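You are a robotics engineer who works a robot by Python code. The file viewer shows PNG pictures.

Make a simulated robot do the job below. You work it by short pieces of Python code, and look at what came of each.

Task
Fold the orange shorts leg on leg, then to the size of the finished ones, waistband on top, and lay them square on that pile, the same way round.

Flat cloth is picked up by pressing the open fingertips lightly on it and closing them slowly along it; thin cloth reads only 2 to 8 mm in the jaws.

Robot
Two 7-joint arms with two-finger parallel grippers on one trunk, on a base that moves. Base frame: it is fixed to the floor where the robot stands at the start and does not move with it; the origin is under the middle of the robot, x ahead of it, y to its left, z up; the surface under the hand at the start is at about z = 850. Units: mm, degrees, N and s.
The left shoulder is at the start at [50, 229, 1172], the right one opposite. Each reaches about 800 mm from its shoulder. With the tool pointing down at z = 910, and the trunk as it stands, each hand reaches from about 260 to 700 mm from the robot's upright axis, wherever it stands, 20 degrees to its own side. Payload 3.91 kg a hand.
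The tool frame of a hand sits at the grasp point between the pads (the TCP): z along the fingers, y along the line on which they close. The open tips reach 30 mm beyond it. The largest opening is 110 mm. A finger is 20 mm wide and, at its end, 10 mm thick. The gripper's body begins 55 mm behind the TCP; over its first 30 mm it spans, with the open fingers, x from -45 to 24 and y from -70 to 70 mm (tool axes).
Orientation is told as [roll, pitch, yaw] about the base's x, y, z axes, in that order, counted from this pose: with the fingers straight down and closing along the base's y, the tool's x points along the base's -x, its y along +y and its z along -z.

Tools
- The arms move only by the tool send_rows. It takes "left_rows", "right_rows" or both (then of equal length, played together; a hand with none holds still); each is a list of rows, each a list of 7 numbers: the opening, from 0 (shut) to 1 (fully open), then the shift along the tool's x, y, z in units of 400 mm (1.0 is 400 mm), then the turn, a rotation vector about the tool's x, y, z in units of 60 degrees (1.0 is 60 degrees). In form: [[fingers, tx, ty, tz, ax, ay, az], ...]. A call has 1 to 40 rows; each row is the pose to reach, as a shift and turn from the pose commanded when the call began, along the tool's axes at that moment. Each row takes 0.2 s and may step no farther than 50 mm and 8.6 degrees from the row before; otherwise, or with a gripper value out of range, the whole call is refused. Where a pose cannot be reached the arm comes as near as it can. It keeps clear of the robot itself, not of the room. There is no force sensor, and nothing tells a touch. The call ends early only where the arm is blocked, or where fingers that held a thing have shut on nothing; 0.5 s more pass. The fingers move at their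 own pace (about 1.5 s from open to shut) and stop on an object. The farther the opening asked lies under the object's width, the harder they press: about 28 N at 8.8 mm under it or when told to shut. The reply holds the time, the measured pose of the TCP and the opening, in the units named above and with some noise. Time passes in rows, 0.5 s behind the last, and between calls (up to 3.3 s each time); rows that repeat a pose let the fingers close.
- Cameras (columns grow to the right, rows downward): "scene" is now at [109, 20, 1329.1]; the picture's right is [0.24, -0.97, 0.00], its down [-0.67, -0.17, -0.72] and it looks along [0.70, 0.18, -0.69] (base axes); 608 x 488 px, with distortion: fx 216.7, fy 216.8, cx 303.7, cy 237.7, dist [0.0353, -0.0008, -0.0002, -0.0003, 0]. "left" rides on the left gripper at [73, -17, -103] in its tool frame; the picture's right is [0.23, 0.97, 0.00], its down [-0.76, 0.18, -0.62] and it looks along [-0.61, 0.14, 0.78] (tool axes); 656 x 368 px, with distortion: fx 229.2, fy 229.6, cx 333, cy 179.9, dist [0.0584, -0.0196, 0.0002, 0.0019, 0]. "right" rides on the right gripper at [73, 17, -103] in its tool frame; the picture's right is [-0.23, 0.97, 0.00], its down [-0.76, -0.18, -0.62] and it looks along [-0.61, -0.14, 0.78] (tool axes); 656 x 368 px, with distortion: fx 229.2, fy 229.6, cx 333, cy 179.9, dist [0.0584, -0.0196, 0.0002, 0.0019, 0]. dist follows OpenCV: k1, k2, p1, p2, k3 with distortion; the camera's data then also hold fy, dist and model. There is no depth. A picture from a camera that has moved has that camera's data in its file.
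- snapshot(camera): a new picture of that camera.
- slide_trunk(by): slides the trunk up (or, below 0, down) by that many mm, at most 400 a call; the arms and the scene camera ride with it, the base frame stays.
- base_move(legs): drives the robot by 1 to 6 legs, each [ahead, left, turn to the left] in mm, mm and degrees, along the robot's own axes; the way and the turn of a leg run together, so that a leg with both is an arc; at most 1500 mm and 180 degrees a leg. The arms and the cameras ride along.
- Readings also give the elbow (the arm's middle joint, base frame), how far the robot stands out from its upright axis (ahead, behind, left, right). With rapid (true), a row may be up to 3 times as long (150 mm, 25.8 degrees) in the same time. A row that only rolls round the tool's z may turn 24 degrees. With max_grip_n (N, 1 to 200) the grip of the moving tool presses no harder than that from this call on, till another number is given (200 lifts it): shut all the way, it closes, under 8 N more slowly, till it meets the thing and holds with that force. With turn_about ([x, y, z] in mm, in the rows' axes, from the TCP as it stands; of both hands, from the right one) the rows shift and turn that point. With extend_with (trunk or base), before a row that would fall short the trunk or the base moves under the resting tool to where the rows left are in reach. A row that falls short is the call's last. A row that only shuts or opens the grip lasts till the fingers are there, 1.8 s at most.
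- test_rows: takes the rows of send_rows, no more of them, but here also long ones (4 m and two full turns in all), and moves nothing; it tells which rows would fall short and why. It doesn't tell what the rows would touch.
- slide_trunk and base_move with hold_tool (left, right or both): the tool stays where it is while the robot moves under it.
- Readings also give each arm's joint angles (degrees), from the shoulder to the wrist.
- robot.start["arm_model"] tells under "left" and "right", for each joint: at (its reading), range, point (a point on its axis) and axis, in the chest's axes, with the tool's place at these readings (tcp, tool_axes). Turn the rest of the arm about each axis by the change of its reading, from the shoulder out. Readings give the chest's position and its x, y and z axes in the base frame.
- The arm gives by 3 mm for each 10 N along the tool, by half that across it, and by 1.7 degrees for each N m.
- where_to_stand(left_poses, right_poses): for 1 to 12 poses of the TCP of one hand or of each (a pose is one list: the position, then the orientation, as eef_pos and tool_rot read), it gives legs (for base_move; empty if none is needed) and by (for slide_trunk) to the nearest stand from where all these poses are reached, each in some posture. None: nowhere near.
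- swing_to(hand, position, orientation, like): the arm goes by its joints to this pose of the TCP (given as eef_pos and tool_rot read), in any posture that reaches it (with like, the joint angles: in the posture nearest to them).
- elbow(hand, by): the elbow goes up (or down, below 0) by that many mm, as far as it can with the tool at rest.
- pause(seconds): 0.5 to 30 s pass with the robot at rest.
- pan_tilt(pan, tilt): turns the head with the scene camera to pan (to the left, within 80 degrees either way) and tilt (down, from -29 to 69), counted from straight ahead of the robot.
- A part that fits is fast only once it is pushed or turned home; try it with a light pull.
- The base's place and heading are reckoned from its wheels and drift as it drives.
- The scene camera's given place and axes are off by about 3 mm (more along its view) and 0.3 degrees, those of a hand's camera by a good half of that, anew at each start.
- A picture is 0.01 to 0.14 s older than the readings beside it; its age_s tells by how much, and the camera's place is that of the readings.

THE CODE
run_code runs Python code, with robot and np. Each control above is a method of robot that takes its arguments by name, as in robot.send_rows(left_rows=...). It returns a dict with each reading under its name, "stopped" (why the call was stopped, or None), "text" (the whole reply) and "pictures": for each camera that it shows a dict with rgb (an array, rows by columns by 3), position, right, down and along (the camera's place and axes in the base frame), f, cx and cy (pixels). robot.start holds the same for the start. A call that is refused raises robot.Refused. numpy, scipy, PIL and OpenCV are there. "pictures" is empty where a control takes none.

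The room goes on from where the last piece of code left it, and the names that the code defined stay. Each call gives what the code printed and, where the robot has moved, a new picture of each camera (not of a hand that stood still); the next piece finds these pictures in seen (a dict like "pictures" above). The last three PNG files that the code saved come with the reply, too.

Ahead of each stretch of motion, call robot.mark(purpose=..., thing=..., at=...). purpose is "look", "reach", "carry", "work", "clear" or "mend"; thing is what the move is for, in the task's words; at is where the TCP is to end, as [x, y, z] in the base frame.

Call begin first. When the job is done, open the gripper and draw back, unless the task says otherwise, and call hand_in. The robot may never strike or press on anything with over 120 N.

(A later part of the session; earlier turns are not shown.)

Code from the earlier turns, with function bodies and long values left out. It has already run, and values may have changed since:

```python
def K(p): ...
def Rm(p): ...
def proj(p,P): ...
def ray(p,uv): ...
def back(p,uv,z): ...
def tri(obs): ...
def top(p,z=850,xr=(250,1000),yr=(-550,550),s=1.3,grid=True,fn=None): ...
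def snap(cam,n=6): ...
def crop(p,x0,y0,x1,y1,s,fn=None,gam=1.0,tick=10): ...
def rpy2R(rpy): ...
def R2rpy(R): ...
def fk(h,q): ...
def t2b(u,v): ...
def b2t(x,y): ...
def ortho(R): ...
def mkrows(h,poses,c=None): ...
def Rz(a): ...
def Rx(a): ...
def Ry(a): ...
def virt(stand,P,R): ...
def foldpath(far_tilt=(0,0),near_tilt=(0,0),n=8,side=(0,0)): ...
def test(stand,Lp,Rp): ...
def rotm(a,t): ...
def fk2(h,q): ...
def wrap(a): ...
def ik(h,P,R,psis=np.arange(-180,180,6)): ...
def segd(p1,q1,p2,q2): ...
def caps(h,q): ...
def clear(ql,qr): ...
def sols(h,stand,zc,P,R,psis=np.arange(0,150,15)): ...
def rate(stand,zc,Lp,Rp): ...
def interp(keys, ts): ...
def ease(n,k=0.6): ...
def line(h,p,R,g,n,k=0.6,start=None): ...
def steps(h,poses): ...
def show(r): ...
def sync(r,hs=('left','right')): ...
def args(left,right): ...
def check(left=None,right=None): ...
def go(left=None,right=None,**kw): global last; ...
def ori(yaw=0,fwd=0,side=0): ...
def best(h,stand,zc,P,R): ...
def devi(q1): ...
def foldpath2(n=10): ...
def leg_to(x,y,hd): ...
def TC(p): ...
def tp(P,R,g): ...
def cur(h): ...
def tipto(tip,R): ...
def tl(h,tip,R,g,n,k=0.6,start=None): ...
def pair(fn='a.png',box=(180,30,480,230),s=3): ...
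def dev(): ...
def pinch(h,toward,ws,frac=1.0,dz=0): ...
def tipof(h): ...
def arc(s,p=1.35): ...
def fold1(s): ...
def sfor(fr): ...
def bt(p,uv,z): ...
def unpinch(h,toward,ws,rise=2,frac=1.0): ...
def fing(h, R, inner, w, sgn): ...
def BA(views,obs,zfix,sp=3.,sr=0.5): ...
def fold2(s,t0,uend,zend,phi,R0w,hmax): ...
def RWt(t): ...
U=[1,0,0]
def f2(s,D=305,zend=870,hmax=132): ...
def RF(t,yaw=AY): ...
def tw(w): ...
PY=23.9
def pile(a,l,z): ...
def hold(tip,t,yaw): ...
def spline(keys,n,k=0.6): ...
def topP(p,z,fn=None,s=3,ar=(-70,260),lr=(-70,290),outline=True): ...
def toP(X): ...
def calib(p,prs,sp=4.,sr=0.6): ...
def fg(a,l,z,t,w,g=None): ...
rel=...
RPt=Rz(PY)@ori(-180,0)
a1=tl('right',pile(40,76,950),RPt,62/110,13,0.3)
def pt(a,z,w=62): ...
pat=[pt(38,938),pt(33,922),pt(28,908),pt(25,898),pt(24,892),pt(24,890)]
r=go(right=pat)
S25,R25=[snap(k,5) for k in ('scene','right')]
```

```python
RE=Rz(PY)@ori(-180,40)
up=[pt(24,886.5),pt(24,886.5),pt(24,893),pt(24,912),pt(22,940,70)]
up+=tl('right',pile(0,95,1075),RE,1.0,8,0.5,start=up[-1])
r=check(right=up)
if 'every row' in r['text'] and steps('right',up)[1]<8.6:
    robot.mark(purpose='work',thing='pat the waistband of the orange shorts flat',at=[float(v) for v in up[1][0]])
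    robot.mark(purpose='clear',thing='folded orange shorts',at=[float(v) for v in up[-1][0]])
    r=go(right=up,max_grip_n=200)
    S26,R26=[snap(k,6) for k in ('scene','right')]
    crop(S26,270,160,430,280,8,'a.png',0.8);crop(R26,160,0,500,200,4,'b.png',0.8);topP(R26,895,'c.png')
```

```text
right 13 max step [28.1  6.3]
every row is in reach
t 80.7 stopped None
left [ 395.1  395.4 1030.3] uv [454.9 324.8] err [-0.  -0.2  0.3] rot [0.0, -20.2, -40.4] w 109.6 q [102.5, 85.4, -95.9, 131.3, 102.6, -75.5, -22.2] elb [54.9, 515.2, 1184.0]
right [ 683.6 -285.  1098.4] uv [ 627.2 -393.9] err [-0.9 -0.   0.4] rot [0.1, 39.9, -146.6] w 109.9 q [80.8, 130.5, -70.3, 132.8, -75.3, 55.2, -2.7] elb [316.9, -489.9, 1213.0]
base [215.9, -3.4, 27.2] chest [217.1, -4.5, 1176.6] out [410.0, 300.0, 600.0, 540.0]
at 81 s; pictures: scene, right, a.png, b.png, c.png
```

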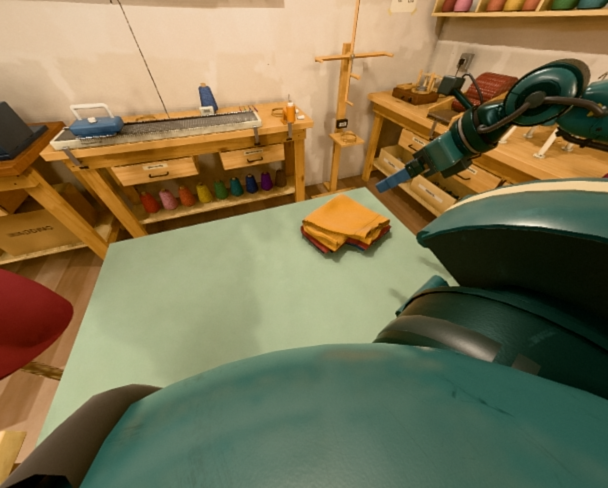

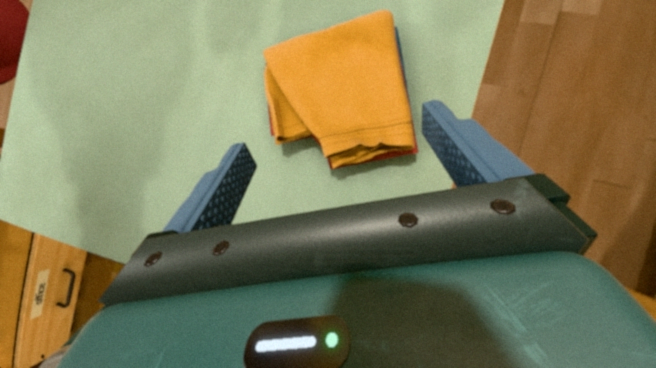

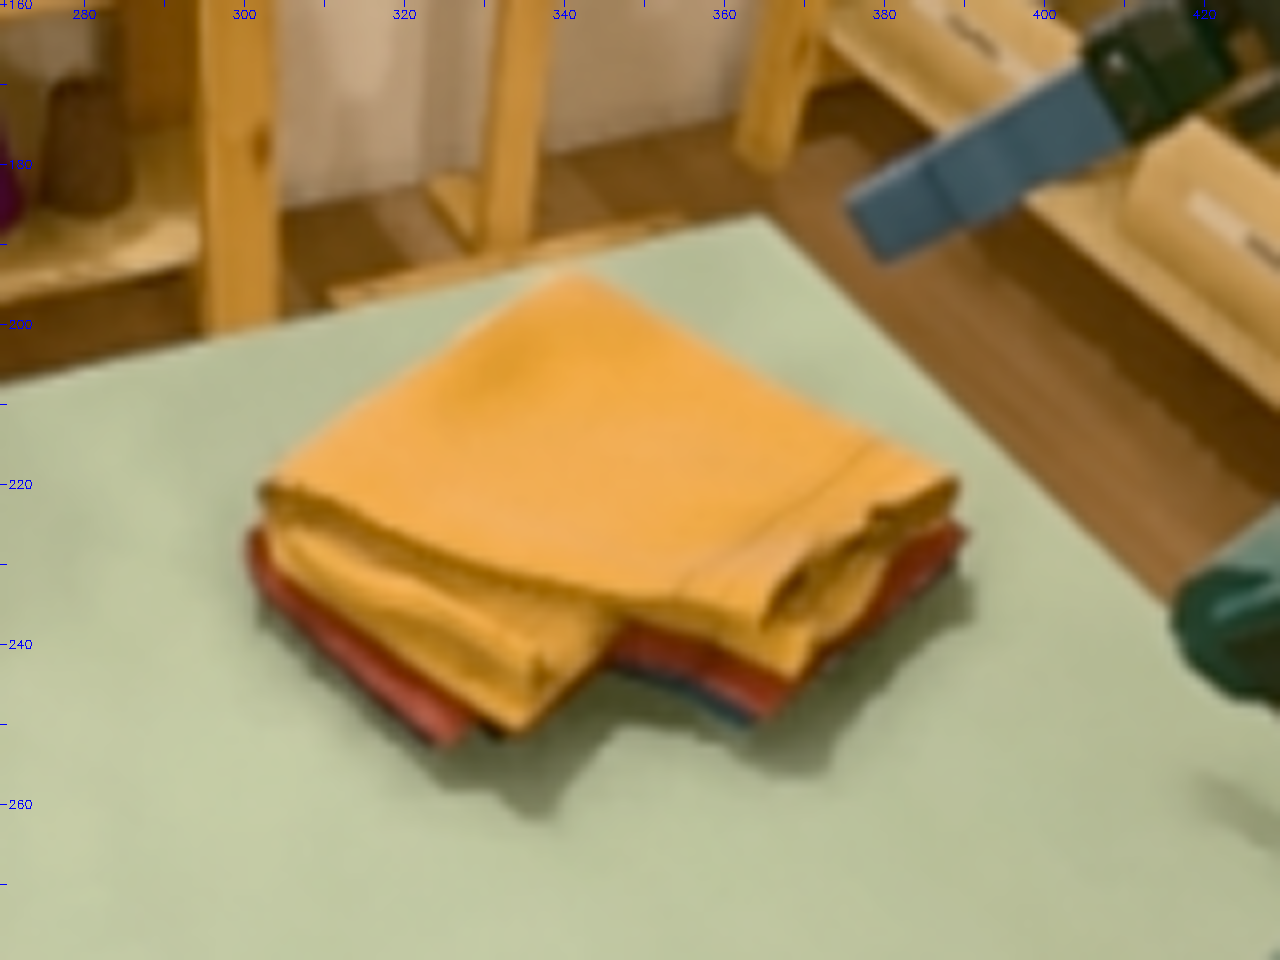

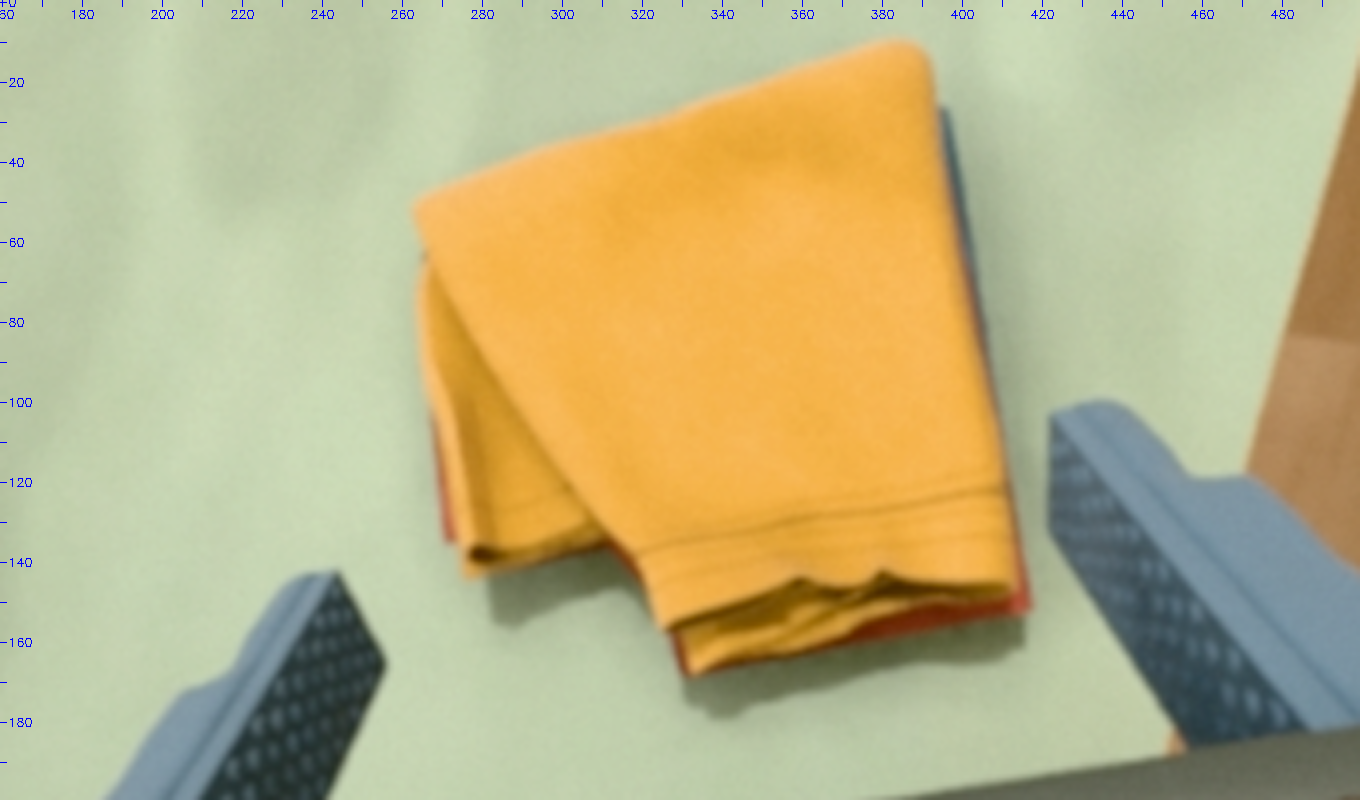

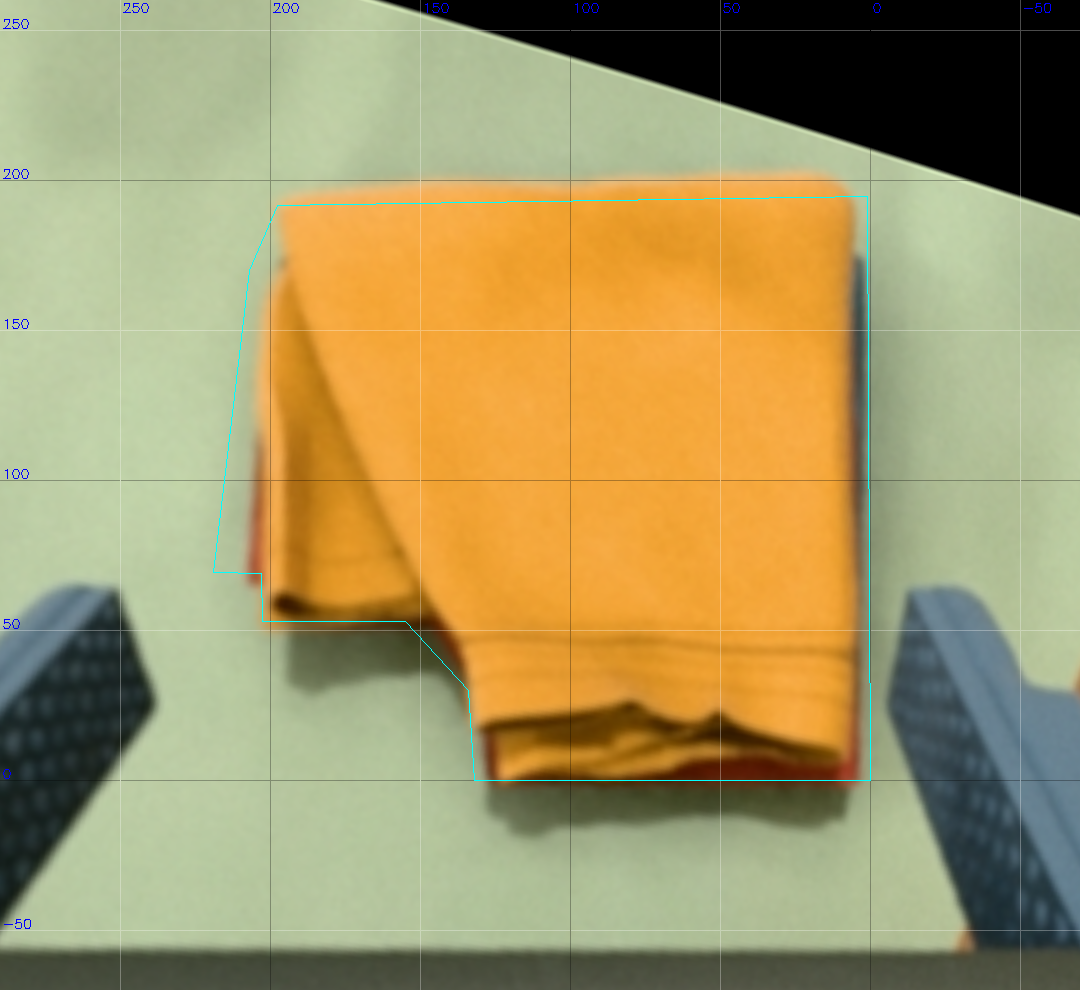

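Request:
hand_in()

```text
Handed in.
```

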